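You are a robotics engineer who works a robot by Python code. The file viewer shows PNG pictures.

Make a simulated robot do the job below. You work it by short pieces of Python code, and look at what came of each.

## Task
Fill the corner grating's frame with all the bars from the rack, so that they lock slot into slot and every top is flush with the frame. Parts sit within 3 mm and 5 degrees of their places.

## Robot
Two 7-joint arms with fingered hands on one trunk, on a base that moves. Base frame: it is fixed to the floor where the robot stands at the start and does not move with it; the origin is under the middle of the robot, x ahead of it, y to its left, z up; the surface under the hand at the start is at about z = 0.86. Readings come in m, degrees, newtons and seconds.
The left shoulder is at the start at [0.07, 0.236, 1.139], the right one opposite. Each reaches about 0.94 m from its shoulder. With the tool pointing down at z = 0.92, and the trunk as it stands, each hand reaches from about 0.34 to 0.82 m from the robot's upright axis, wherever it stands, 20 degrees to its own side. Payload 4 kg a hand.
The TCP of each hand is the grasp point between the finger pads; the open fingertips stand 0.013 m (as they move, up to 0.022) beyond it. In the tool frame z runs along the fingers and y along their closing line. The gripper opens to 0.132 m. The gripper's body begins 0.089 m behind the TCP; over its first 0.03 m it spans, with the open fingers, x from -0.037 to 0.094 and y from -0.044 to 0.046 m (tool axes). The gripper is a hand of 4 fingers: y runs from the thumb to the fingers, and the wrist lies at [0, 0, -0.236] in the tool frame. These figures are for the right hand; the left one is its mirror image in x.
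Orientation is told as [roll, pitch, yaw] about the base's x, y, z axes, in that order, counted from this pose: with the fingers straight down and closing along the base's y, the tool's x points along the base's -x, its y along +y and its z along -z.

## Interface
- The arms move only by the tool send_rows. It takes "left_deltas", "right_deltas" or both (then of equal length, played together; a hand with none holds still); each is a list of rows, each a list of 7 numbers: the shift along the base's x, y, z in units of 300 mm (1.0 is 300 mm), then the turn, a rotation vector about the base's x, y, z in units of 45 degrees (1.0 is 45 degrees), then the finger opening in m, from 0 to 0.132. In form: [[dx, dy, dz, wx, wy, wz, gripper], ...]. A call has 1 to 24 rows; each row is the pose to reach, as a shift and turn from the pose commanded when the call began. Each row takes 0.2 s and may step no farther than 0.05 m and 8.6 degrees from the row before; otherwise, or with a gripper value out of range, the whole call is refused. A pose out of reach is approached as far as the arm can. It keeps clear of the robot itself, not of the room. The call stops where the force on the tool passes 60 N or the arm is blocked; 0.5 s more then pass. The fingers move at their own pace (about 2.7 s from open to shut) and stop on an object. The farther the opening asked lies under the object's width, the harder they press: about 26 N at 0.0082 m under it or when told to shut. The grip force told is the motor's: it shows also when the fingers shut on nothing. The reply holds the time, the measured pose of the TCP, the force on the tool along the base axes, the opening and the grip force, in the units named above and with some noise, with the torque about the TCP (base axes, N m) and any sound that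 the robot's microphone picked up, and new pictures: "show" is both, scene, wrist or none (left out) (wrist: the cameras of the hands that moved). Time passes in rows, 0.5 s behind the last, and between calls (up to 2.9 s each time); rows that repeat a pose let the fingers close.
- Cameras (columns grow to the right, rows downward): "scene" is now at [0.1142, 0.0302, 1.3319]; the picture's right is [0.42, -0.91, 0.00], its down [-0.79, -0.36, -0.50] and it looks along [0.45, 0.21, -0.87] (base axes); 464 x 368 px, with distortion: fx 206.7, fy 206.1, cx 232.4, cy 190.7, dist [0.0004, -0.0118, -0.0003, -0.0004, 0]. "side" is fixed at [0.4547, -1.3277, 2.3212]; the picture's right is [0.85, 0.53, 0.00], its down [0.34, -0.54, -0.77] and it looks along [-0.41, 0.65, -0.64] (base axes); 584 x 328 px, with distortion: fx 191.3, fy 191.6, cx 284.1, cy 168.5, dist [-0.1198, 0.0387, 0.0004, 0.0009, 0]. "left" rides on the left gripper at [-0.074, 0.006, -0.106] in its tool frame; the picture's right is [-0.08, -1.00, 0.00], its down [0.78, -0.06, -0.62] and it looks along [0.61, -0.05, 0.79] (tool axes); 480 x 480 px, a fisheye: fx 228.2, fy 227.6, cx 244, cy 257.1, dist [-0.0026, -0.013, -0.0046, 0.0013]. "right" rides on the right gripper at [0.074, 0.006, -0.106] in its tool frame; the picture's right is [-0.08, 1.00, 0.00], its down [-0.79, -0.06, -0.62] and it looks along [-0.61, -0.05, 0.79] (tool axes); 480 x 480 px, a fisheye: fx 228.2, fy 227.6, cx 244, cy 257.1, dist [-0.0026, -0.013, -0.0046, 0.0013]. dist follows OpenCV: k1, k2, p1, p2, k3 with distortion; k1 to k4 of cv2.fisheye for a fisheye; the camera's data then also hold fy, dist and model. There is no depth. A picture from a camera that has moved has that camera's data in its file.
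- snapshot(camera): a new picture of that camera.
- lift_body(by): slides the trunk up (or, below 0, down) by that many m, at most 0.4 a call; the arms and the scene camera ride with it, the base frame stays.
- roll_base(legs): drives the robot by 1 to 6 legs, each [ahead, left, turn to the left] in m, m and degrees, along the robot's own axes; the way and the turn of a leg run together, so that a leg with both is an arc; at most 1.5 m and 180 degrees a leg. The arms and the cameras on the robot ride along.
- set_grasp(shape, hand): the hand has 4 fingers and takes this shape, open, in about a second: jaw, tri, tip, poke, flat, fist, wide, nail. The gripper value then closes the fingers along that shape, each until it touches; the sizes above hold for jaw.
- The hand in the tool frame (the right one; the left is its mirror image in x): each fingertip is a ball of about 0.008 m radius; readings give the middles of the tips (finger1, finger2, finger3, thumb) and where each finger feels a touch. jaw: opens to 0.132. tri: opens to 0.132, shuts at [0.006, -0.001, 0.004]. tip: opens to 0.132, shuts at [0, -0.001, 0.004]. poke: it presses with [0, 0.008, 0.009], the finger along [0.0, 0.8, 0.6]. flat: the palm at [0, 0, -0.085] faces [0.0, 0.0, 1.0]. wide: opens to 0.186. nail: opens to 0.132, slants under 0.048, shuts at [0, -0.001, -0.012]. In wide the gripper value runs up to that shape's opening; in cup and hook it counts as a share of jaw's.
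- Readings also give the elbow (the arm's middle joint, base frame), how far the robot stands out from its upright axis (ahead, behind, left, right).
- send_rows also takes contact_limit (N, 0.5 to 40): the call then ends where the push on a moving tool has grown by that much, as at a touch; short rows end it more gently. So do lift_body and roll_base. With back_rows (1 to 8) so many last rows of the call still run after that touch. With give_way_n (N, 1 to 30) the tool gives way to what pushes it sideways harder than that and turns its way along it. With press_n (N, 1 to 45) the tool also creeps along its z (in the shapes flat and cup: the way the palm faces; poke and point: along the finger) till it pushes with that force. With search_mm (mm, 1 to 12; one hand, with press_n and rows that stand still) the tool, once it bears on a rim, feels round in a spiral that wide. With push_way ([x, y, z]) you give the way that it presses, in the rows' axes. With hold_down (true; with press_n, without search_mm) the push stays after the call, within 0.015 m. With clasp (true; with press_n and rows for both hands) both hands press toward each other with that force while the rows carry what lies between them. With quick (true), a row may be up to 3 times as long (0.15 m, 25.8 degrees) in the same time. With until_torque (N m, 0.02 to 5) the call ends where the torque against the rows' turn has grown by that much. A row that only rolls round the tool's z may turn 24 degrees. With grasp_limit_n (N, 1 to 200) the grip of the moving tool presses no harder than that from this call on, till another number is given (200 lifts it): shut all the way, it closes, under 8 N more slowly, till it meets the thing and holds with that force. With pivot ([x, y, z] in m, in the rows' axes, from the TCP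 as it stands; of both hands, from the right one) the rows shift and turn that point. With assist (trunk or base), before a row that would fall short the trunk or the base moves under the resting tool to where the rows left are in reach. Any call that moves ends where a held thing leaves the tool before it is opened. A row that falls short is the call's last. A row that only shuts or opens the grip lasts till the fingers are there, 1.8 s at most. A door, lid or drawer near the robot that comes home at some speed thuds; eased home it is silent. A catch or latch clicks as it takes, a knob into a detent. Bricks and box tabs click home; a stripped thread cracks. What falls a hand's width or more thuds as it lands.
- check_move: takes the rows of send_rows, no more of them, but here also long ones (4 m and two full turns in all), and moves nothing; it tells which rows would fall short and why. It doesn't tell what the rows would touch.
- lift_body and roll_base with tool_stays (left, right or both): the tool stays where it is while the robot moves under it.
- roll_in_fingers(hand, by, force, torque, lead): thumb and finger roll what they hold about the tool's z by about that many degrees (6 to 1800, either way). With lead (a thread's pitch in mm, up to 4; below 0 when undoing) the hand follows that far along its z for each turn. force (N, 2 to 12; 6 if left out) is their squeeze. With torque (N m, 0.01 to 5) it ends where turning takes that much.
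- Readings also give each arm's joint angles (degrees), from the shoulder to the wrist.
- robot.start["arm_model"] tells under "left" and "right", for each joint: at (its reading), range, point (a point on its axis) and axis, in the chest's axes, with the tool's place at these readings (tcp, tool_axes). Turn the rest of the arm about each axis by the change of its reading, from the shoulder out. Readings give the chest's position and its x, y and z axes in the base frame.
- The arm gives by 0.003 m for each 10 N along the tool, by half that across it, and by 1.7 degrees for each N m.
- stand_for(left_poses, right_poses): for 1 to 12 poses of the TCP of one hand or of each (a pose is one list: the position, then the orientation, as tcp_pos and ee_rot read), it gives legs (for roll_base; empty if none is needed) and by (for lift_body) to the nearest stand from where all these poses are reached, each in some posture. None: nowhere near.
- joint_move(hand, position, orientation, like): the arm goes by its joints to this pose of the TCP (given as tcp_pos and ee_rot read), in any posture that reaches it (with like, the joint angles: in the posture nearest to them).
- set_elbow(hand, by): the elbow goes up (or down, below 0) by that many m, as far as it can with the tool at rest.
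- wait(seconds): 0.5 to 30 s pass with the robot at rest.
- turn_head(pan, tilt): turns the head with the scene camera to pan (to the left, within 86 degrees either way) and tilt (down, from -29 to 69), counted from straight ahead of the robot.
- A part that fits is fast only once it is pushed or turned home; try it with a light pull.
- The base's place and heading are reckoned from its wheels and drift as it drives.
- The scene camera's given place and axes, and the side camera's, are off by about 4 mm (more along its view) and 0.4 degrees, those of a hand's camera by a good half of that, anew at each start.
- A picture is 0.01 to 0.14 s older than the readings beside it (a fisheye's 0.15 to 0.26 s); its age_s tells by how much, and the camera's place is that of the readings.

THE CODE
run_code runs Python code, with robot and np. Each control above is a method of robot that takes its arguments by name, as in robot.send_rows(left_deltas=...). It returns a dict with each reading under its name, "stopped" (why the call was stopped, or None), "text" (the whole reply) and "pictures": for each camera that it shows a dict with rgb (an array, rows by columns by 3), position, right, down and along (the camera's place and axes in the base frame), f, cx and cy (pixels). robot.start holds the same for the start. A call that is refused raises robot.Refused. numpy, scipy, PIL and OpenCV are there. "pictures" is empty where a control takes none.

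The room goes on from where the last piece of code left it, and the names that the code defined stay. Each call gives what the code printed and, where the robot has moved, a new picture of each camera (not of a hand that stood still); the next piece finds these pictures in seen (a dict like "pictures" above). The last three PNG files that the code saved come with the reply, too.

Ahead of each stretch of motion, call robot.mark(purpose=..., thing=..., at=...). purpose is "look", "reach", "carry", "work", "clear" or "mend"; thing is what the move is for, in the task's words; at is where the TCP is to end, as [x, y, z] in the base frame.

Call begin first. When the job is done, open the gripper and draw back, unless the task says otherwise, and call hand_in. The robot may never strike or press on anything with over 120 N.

Request:
begin()

```text
The code runs in /workdir/runs/start0.
t: 0.0
left_tcp_pos: [0.3742, 0.4476, 1.163]
left_ee_rot: [-0.1, 0.0, 0.0]
left_wrist_force: [0.5, 0.3, 0.0]
left_ft_torque: [0.0, -0.02, -0.02]
left_grip_width: 0.1316
left_gripper_force: 0.1
left_shape: jaw
left_fingertips: [[-0.0232, 0.0742, 0.0051], [-0.0006, 0.0743, 0.0054], [0.0233, 0.0734, 0.0049], [-0.0002, -0.0768, 0.004]]
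left_joint angles: [5.6, 146.7, 5.2, 103.8, -83.8, 57.4, -162.9]
left_elbow: [0.0728, 0.4216, 1.4307]
right_tcp_pos: [0.4054, 0.0694, 1.1711]
right_ee_rot: [-0.1, 0.0, 0.0]
right_wrist_force: [-0.2, -0.2, 1.1]
right_ft_torque: [0.01, -0.03, 0.02]
right_grip_width: 0.132
right_gripper_force: 0.0
right_shape: jaw
right_fingertips: [[0.0231, 0.0734, 0.0049], [0.0, 0.0742, 0.0045], [-0.0229, 0.0744, 0.0053], [-0.0001, -0.0748, 0.0035]]
right_joint angles: [149.7, -2.2, -103.8, 83.5, -83.7, 60.9, 81.4]
right_elbow: [0.252, -0.1912, 1.4355]
trunk travel left (down, up): [-0.618, 0.322]
robot x, y, heading: [0.0001, -0.0039, 0.3]
stands out: [0.474, 0.288, 0.531, 0.293]
chest position: [0.0021, 0.0017, 1.1384]
chest axes: [[1.0, 0.0, -0.0023], [0.0, 1.0, -0.0017], [0.0023, 0.0017, 1.0]]
head pan, tilt: [24.5, 60.0]
at 0 s; pictures: scene, right, left, side
```

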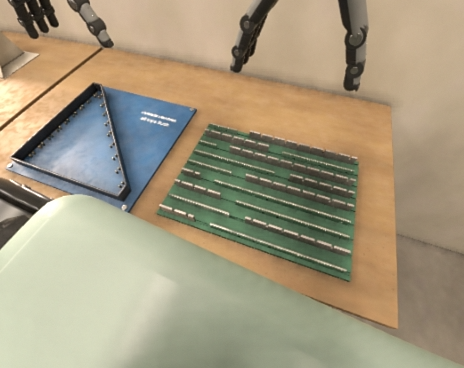

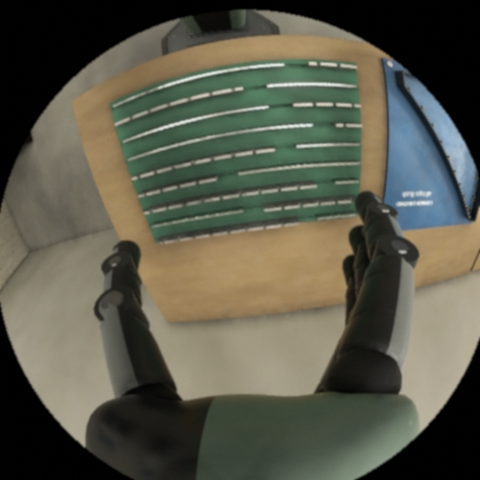

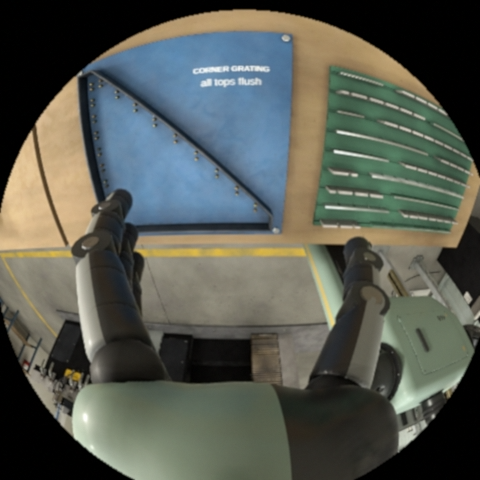

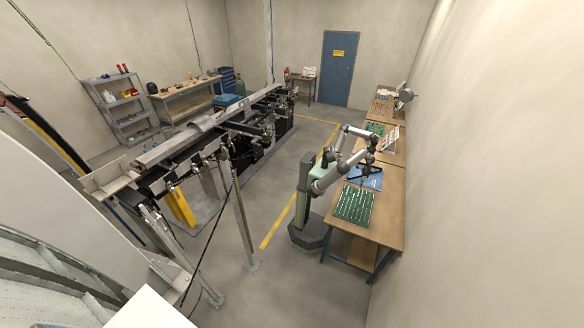

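```python
import cv2, numpy as np
from PIL import Image
print(robot.start.keys())
for k,p in robot.start['pictures'].items():
    print(k, {a:(b if a!='rgb' else b.shape) for a,b in p.items()})
print(robot.start['arm_model'])
def save(img,name,s=3,box=None):
    if box is not None:
        img=img[box[1]:box[3],box[0]:box[2]]
    Image.fromarray(cv2.resize(img,None,fx=s,fy=s,interpolation=cv2.INTER_CUBIC)).save(name)
P0=robot.start['pictures']
save(P0['scene']['rgb'],'scene.png',3)
save(P0['right']['rgb'],'right.png',4,(80,30,480,300))
save(P0['left']['rgb'],'left.png',4,(50,20,480,280))
print([m for m in dir(robot) if not m.startswith('_')])
```

```text
dict_keys(['stopped', 'text', 't', 'left_tcp_pos', 'left_ee_rot', 'left_wrist_force', 'left_ft_torque', 'left_grip_width', 'left_gripper_force', 'left_shape', 'left_fingertips', 'left_joint angles', 'left_elbow', 'right_tcp_pos', 'right_ee_rot', 'right_wrist_force', 'right_ft_torque', 'right_grip_width', 'right_gripper_force', 'right_shape', 'right_fingertips', 'right_joint angles', 'right_elbow', 'trunk travel left (down, up)', 'robot x, y, heading', 'stands out', 'chest position', 'chest axes', 'head pan, tilt', 'pictures', 'arm_model'])
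scene {'position': array([0.1142, 0.0302, 1.3319]), 'right': array([ 4.151e-01, -9.098e-01,  6.000e-04]), 'down': array([-0.789 , -0.3603, -0.4976]), 'along': array([ 0.4529,  0.2061, -0.8674]), 'f': 206.7, 'cx': 232.4, 'cy': 190.7, 'fy': 206.1, 'dist': array([ 0.0004, -0.0118, -0.0003, -0.0004,  0.    ]), 'model': 'radial', 'age_s': 0.095, 'rgb': (368, 464, 3)}
right {'position': array([0.3329, 0.0746, 1.2783]), 'right': array([ 0.075 ,  0.9971, -0.0017]), 'down': array([ 0.7851, -0.058 ,  0.6166]), 'along': array([ 0.6148, -0.0476, -0.7873]), 'f': 228.2, 'cx': 244.0, 'cy': 257.1, 'fy': 227.6, 'dist': array([-0.0026, -0.013 , -0.0046,  0.0013]), 'model': 'fisheye', 'age_s': 0.188, 'rgb': (480, 480, 3)}
left {'position': array([0.4489, 0.4537, 1.2685]), 'right': array([ 7.850e-02, -9.969e-01,  4.000e-04]), 'down': array([-0.7843, -0.0615,  0.6173]), 'along': array([-0.6154, -0.0487, -0.7867]), 'f': 228.2, 'cx': 244.0, 'cy': 257.1, 'fy': 227.6, 'dist': array([-0.0026, -0.013 , -0.0046,  0.0013]), 'model': 'fisheye', 'age_s': 0.21, 'rgb': (480, 480, 3)}
side {'position': array([ 0.4547, -1.3277,  2.3212]), 'right': array([0.8474, 0.531 , 0.    ]), 'down': array([ 0.3389, -0.5409, -0.7698]), 'along': array([-0.4088,  0.6523, -0.6383]), 'f': 191.3, 'cx': 284.1, 'cy': 168.5, 'fy': 191.6, 'dist': array([-0.1198,  0.0387,  0.0004,  0.0009,  0.    ]), 'model': 'radial', 'age_s': 0.114, 'rgb': (328, 584, 3)}
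{'left': {'at': [5.59, 146.69, 5.23, 103.85, -83.76, 57.36, -162.87], 'range': [[-66.0, 170.0], [-23.0, 147.0], [-147.0, 147.0], [2.0, 144.0], [-84.0, 84.0], [-115.0, 115.0], [-172.0, 172.0]], 'point': [[0.0674, 0.1603, 0.0007], [0.0674, 0.2336, 0.0008], [0.0587, 0.2906, 0.0876], [0.0694, 0.4214, 0.2947], [0.348, 0.38, 0.3059], [0.3677, 0.4433, 0.2638], [0.3679, 0.4434, 0.2088]], 'axis': [[0.0, -1.0, -0.0017], [0.995, -0.0002, 0.0997], [0.0833, -0.5478, -0.8325], [0.1452, 0.8331, -0.5337], [-0.155, -0.5136, -0.8439], [-0.9556, 0.2946, -0.0037], [-0.0046, -0.0023, 1.0]], 'slides': [False, False, False, False, False, False, False], 'tcp': [0.3688, 0.4438, 0.0274], 'tool_axes': [[-1.0, 0.0001, -0.0046], [0.0001, 1.0, 0.0023], [0.0046, 0.0023, -1.0]]}, 'right': {'at': [149.72, -2.19, -103.76, 83.48, -83.68, 60.9, 81.43], 'range': [[-66.0, 170.0], [-23.0, 147.0], [-147.0, 147.0], [2.0, 144.0], [-84.0, 84.0], [-115.0, 115.0], [-172.0, 172.0]], 'point': [[0.0674, -0.1642, 0.0002], [0.0674, -0.2375, 0.0], [0.1197, -0.2336, 0.0901], [0.2476, -0.1943, 0.2955], [0.3306, 0.0748, 0.3088], [0.3986, 0.0647, 0.2708], [0.3988, 0.0648, 0.2158]], 'axis': [[0.0, -1.0, -0.0017], [0.8647, 0.0009, -0.5022], [0.5019, 0.0367, 0.8642], [-0.8445, 0.2369, 0.4804], [0.4774, -0.0738, 0.8756], [0.1484, 0.9889, 0.0024], [0.0041, 0.0019, -1.0]], 'slides': [False, False, False, False, False, False, False], 'tcp': [0.3995, 0.0652, 0.0345], 'tool_axes': [[-1.0, -0.0006, -0.0041], [-0.0006, 1.0, 0.0019], [0.0041, 0.0019, -1.0]]}}
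['Refused', 'start']
at 0 s; pictures: scene.png, right.png, left.png
```

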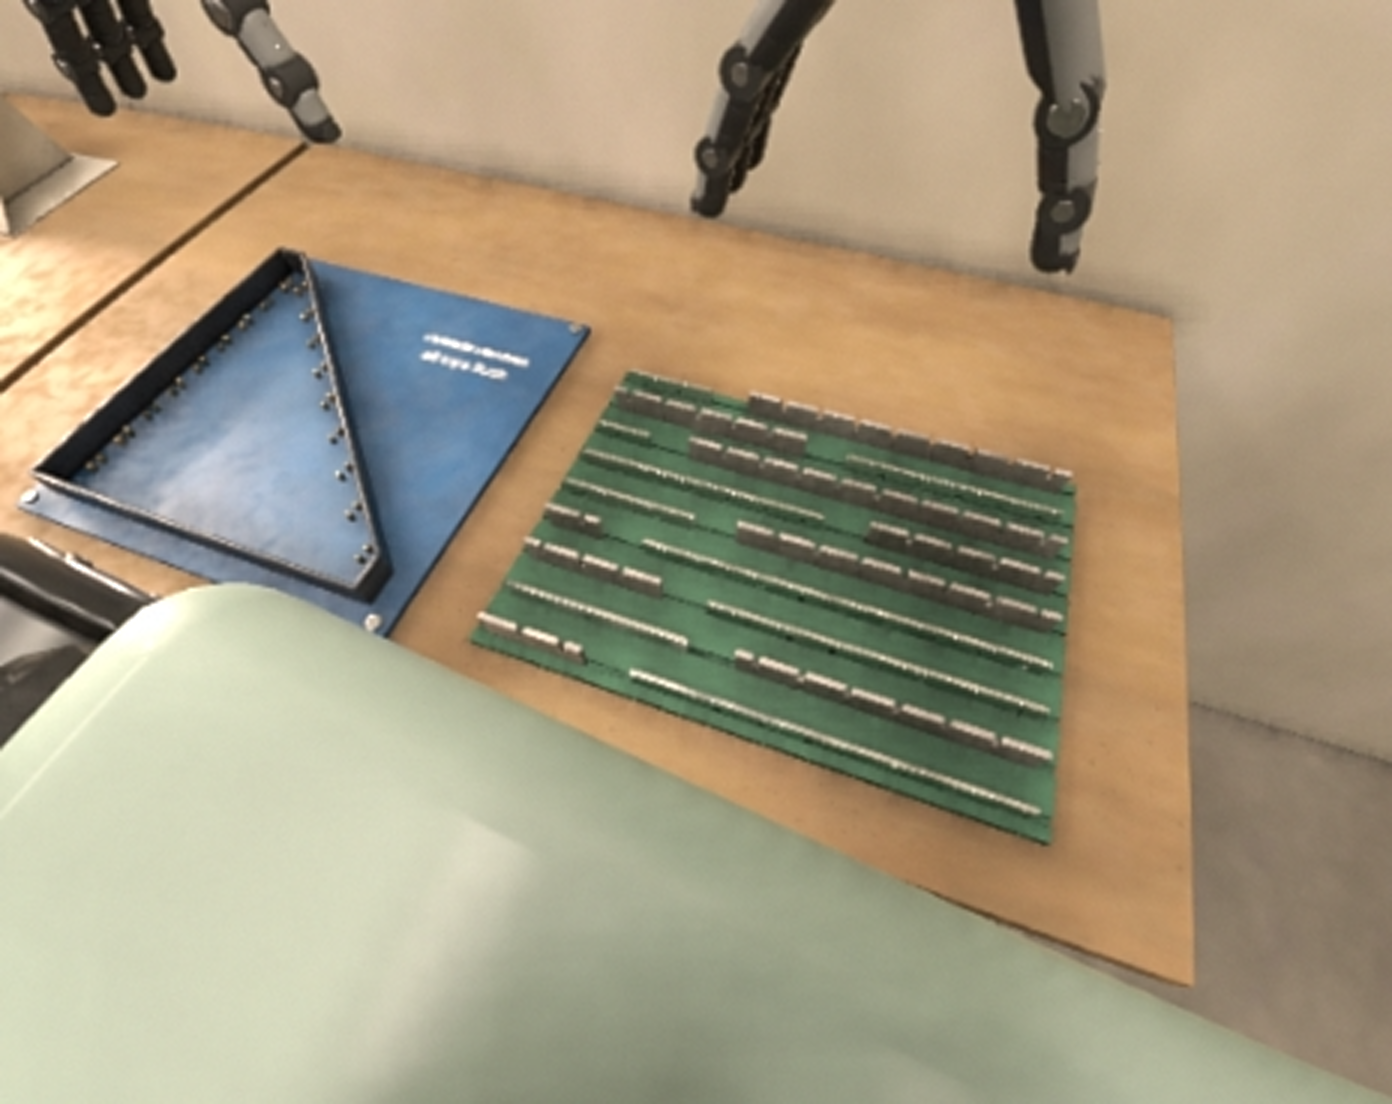

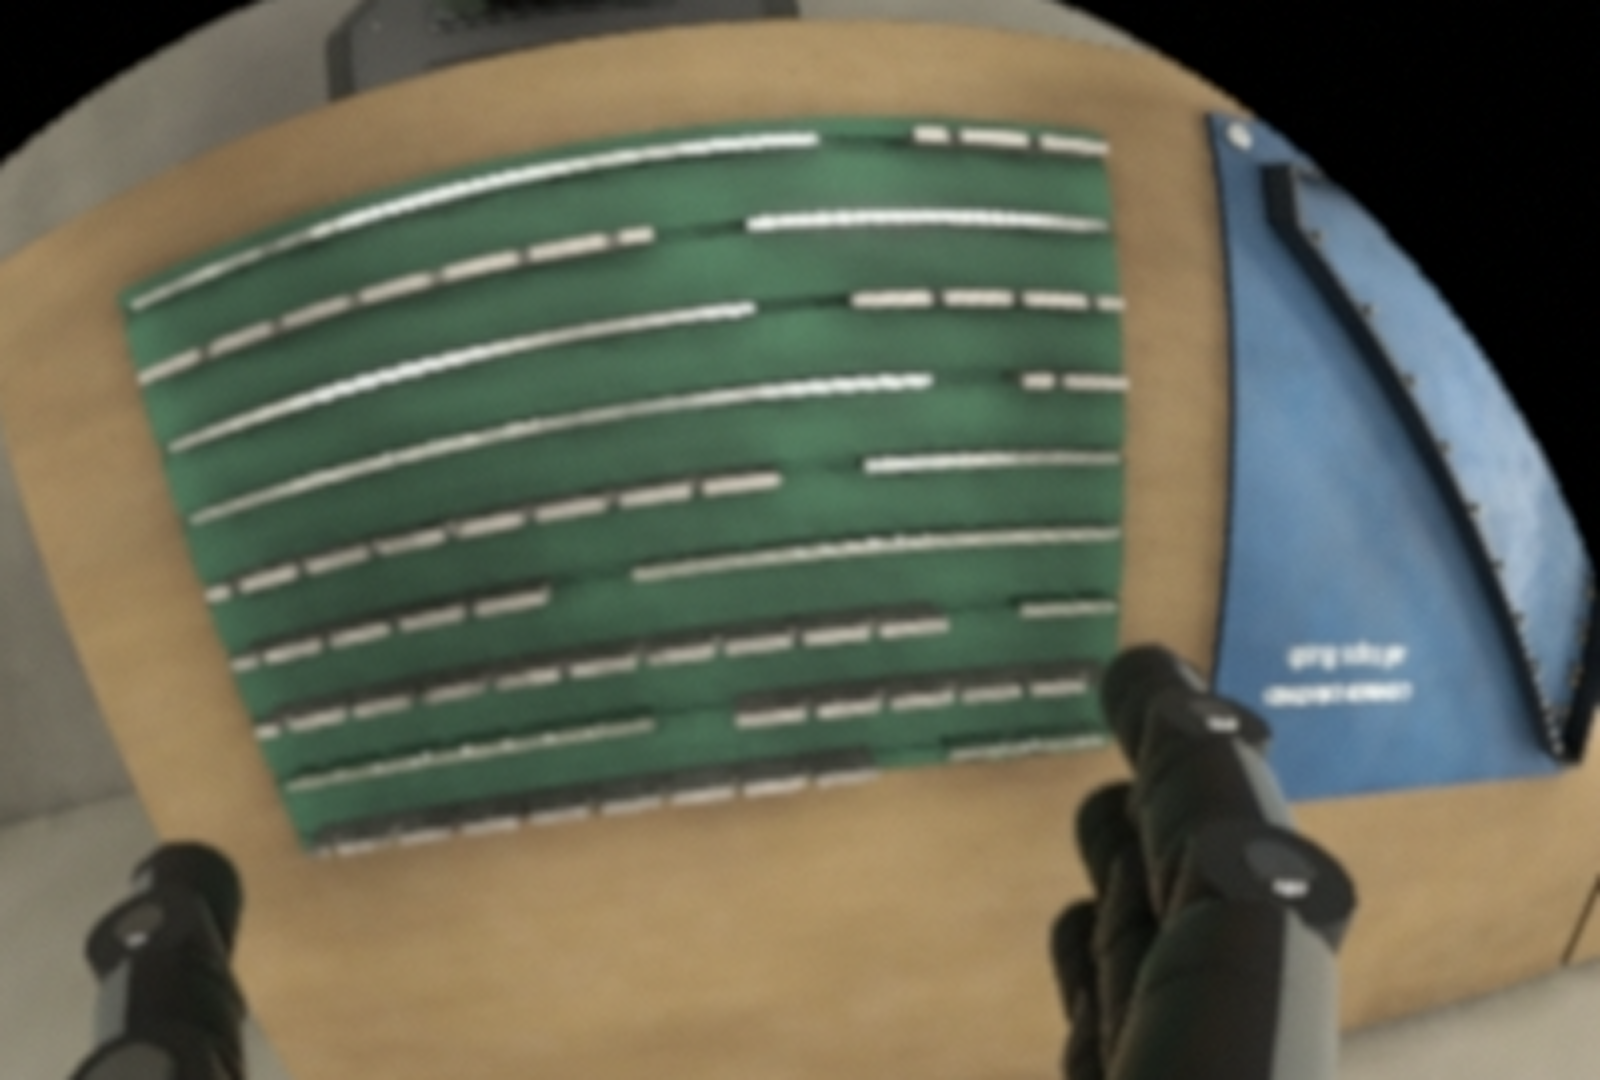

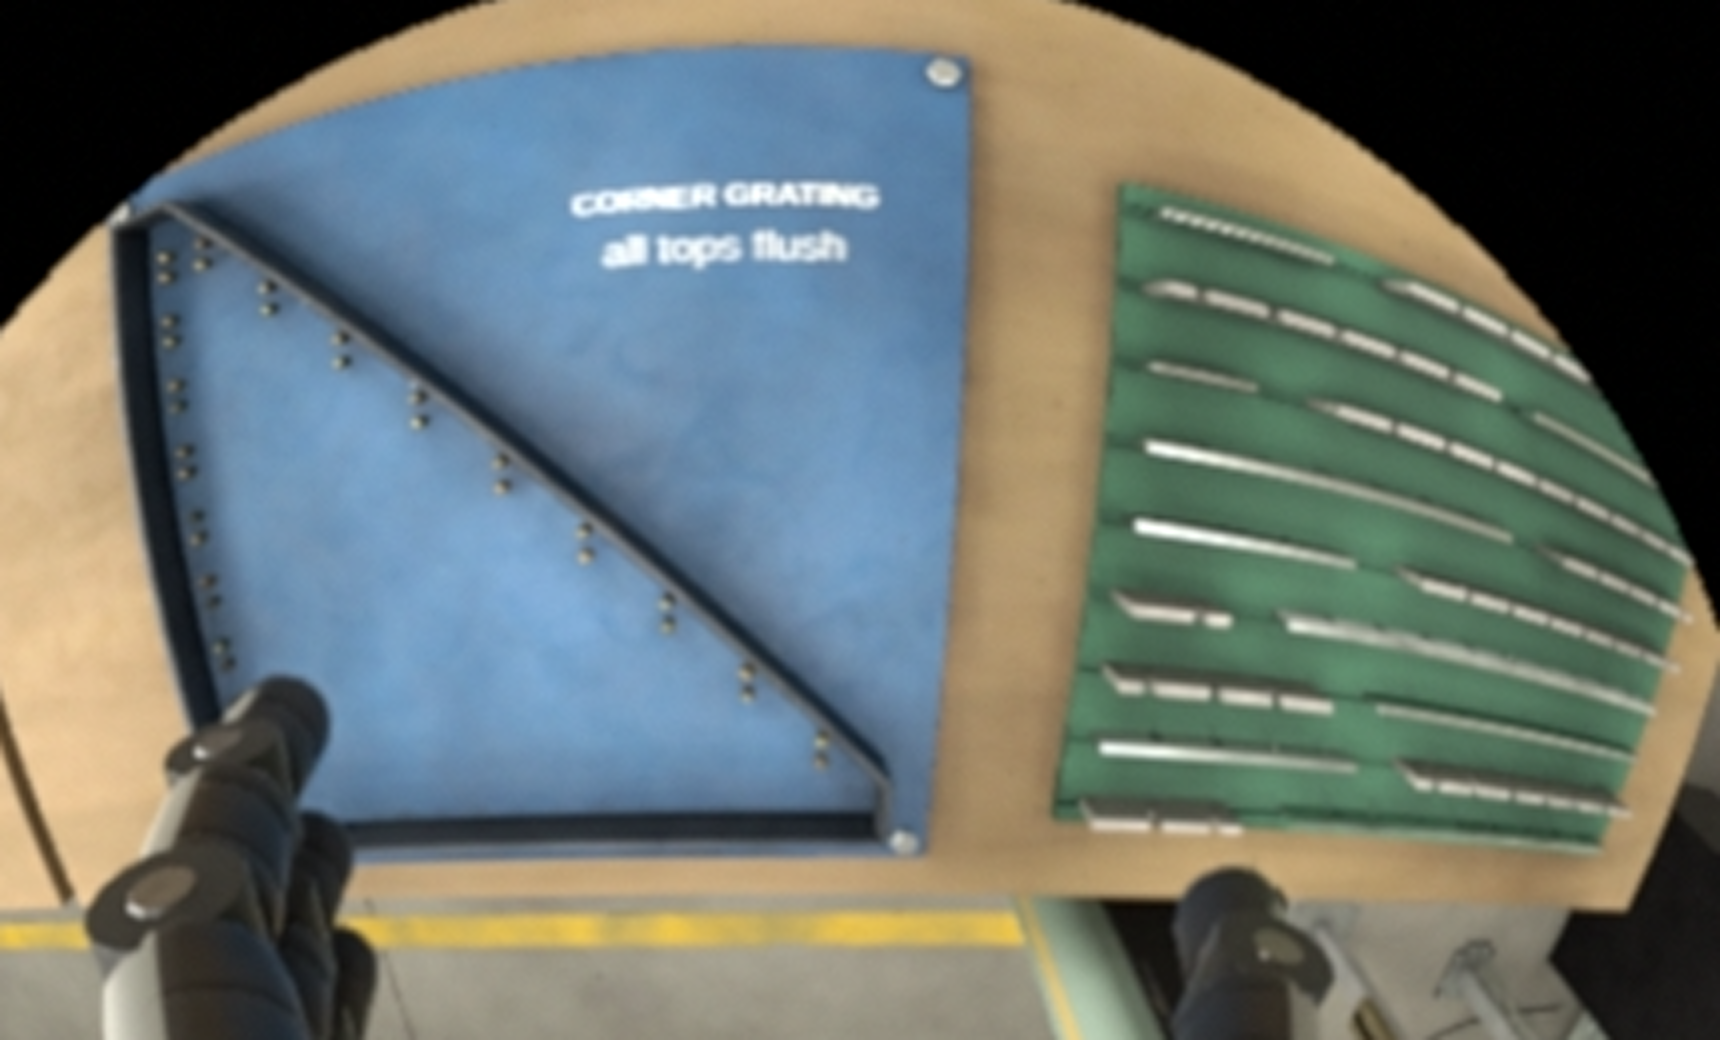

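```python
import time
def proj(c,X):
    X=np.asarray(X,float); d=X-c['position']
    x=d@c['right']; y=d@c['down']; z=d@c['along']
    if c['model']=='fisheye':
        r=np.hypot(x,y); th=np.arctan2(r,z); k=c['dist']
        td=th*(1+k[0]*th**2+k[1]*th**4+k[2]*th**6+k[3]*th**8)
        s=td/np.maximum(r,1e-12)
        return np.stack([c['cx']+c['f']*x*s,c['cy']+c['fy']*y*s],-1)
    k1,k2,p1,p2,k3=c['dist']; z=np.maximum(z,1e-3)
    x=x/z;y=y/z;r2=x*x+y*y
    g=1+k1*r2+k2*r2**2+k3*r2**3
    xd=x*g+2*p1*x*y+p2*(r2+2*x*x); yd=y*g+p1*(r2+2*y*y)+2*p2*x*y
    return np.stack([c['cx']+c['f']*xd,c['cy']+c['fy']*yd],-1)
def ray(c,uv):
    uv=np.asarray(uv,float).reshape(-1,1,2)
    K=np.array([[c['f'],0,c['cx']],[0,c['fy'],c['cy']],[0,0,1]])
    if c['model']=='fisheye': n=cv2.fisheye.undistortPoints(uv,K,np.array(c['dist'],float))
    else: n=cv2.undistortPoints(uv,K,np.array(c['dist'],float))
    n=n.reshape(-1,2)
    d=n[:,:1]*c['right']+n[:,1:]*c['down']+c['along']
    return d/np.linalg.norm(d,axis=1,keepdims=True)
def onz(c,uv,z):
    d=ray(c,uv); t=(z-c['position'][2])/d[:,2]
    return c['position']+d*t[:,None]
def tri(obs):
    A=np.zeros((3,3));b=np.zeros(3)
    for c,uv in obs:
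        d=ray(c,uv)[0];M=np.eye(3)-np.outer(d,d);A+=M;b+=M@c['position']
    X=np.linalg.solve(A,b)
    return X,[np.round(proj(c,X)-np.array(uv),2) for c,uv in obs]
def ortho(c,z,xr,yr,res=0.0005,grid=0.05,img=None):
    # picture: up = +x, left = +y
    xs=np.arange(xr[1],xr[0],-res); ys=np.arange(yr[1],yr[0],-res)
    Y,X=np.meshgrid(ys,xs)
    uv=proj(c,np.stack([X,Y,np.full_like(X,z)],-1)).astype(np.float32)
    im=c['rgb'] if img is None else img
    o=cv2.remap(im,uv[...,0],uv[...,1],cv2.INTER_CUBIC)
    o=np.clip(o,0,255).astype(np.uint8).copy()
    if grid:
        for x in np.arange(np.ceil(xr[0]/grid)*grid,xr[1],grid):
            r=int(round((xr[1]-x)/res)); cv2.line(o,(0,r),(12,r),(255,255,0),1); cv2.putText(o,'%.3f'%x,(14,r+4),0,0.45,(255,255,0),1)
        for y in np.arange(np.ceil(yr[0]/grid)*grid,yr[1],grid):
            q=int(round((yr[1]-y)/res)); cv2.line(o,(q,0),(q,12),(255,255,0),1); cv2.putText(o,'%.3f'%y,(q-20,26),0,0.45,(255,255,0),1)
    return o
def snap(cam,n=4):
    L=[]
    for i in range(n):
        r=robot.snapshot(camera=cam)
        L.append(r['pictures'][cam])
    c=dict(L[-1]); c['rgb']=np.mean([l['rgb'].astype(np.float32) for l in L],0).astype(np.float32)
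    for k in ['position','right','down','along']:
        c[k]=np.mean([l[k] for l in L],0)
    c['all']=[l['position'] for l in L]
    return c
def u8(a): return np.clip(a,0,255).astype(np.uint8)
t=time.time()
r=robot.snapshot(camera='scene'); print(r.keys(), r['text'])
S0=snap('scene',8);R0=snap('right',8);L0=snap('left',8)
print(time.time()-t, S0['all'],R0['all'])
for n,c in (('s',S0),('r',R0),('l',L0)):
    Image.fromarray(ortho(c,0.865,(0.2,0.8),(-0.3,0.75),0.0006)).save(n+'o.png')
```

```text
dict_keys(['stopped', 'text', 'taken', 'pictures']) taken
16.06690239906311 [array([0.1142, 0.0302, 1.3319]), array([0.1142, 0.0302, 1.3319]), array([0.1142, 0.0302, 1.3319]), array([0.1142, 0.0302, 1.3319]), array([0.1142, 0.0302, 1.3319]), array([0.1142, 0.0302, 1.3319]), array([0.1142, 0.0302, 1.3319]), array([0.1142, 0.0302, 1.3319])] [array([0.3329, 0.0746, 1.2783]), array([0.3329, 0.0746, 1.2783]), array([0.3329, 0.0746, 1.2783]), array([0.3329, 0.0746, 1.2783]), array([0.3329, 0.0746, 1.2783]), array([0.3329, 0.0746, 1.2783]), array([0.3329, 0.0746, 1.2783]), array([0.3329, 0.0746, 1.2783])]
at 0 s; pictures: so.png, ro.png, lo.png
```

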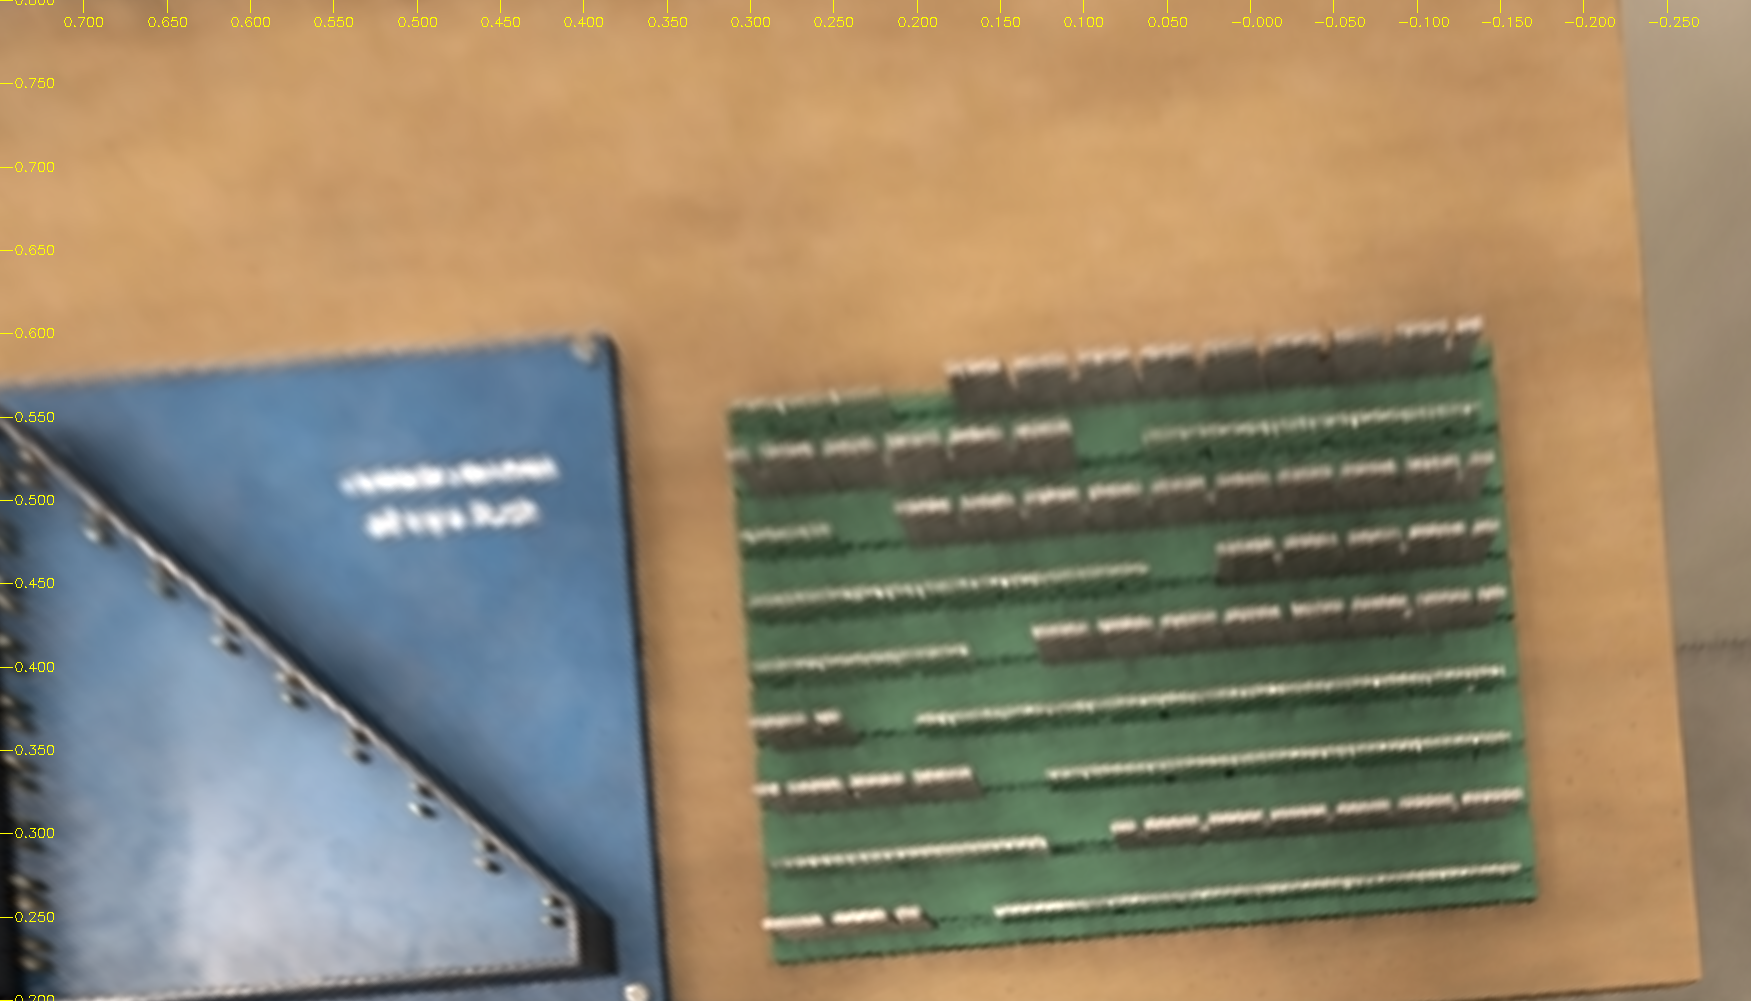

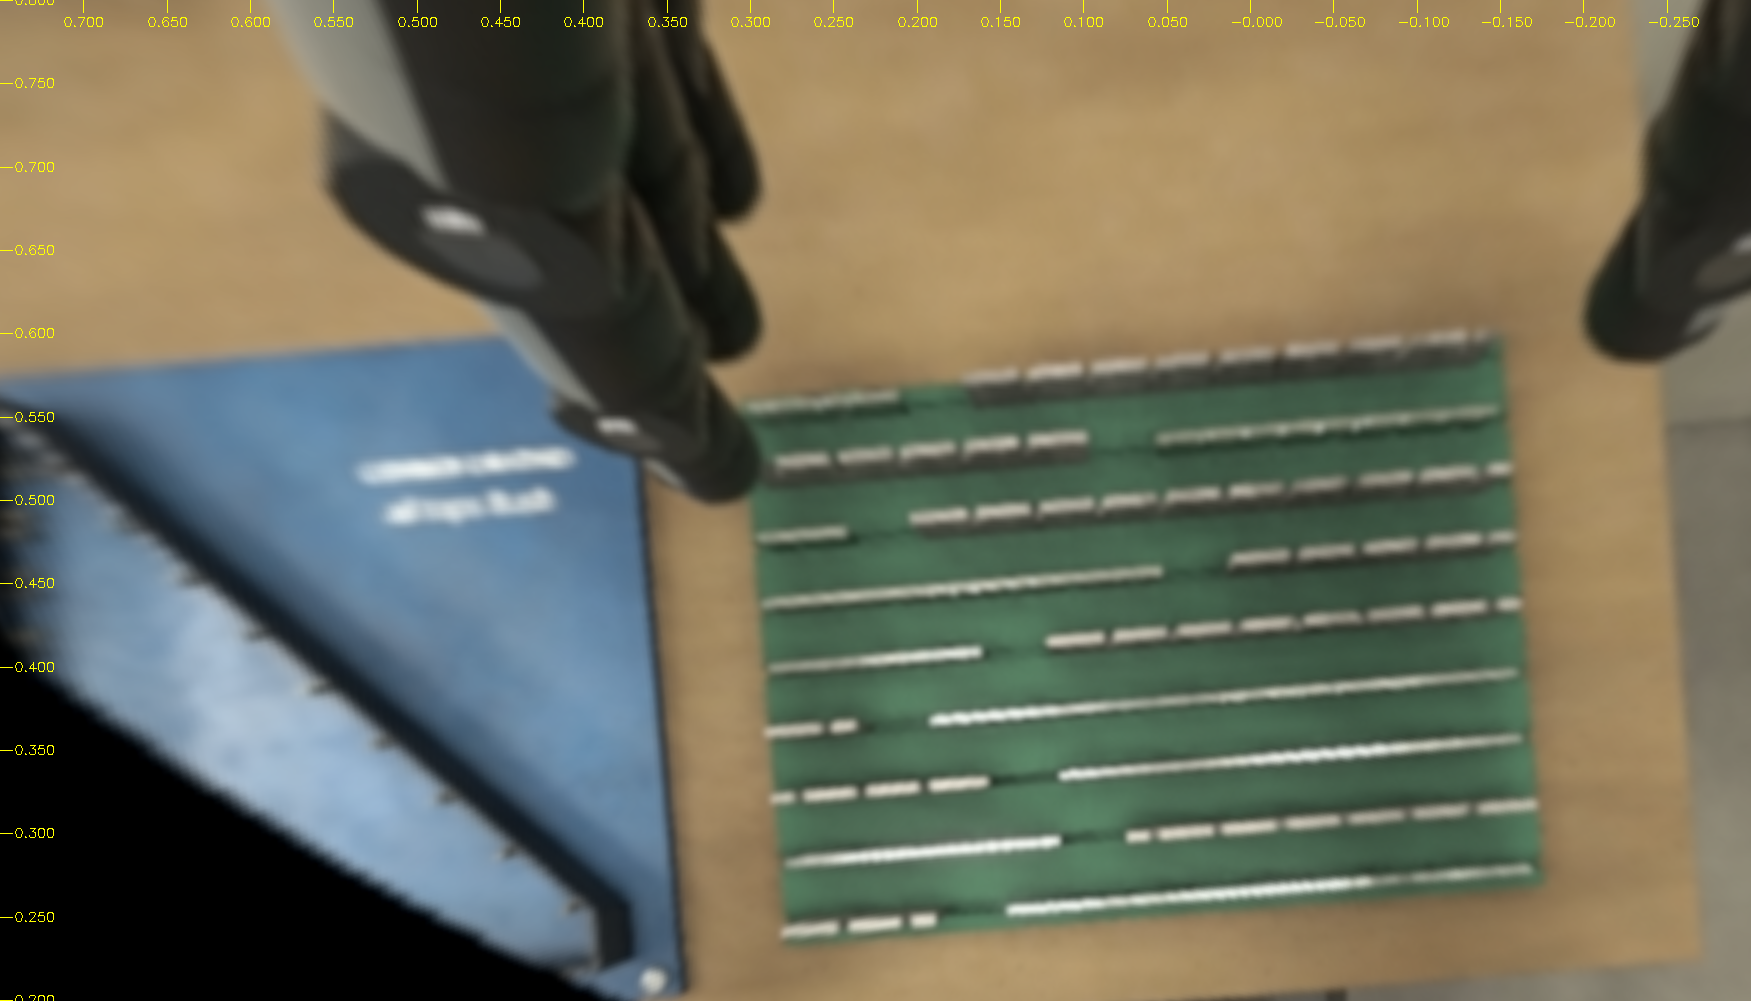

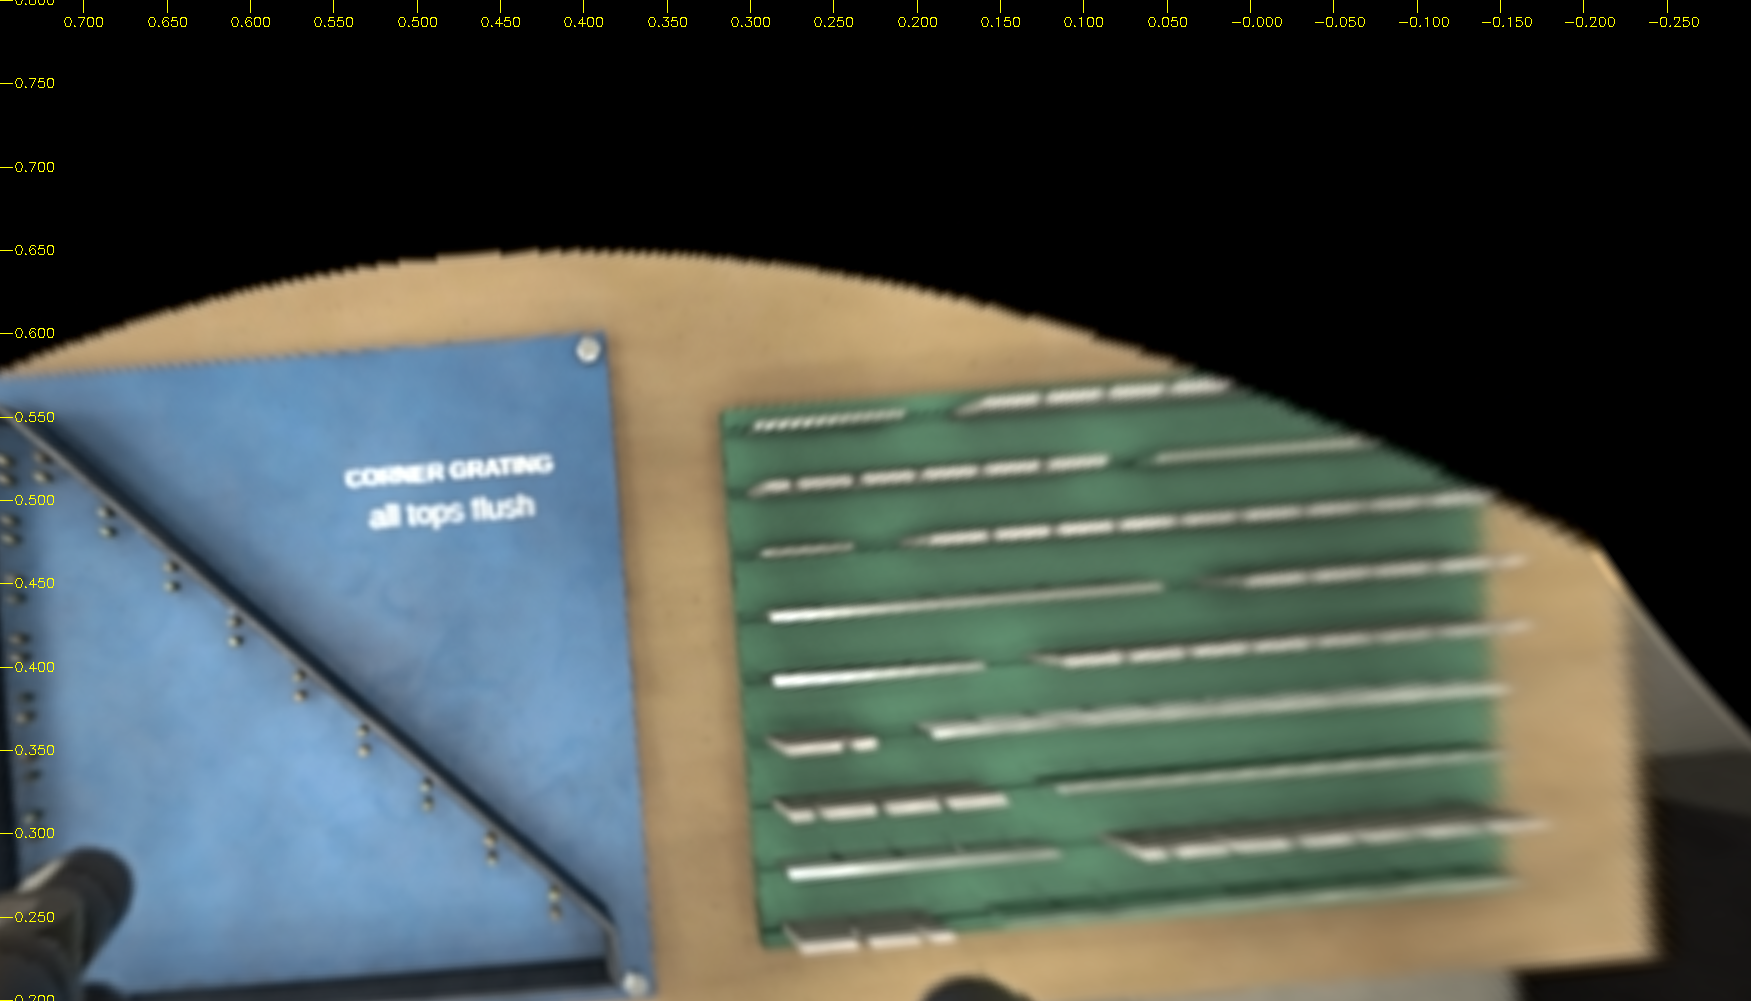

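```python
def sharp(im,a=1.0,s=1.2):
    im=im.astype(np.float32); return im+a*(im-cv2.GaussianBlur(im,(0,0),s))
def gam(im,g=0.7): return 255*(np.clip(im,0,255)/255)**g
save(u8(gam(sharp(L0['rgb'],0.8))),'a.png',8,(70,55,290,245))
save(u8(gam(sharp(S0['rgb'],0.5))),'b.png',8,(150,115,370,290))
save(u8(gam(sharp(S0['rgb'],0.5))),'c.png',9,(0,75,200,220))
```

```text
at 0 s; pictures: a.png, b.png, c.png
```

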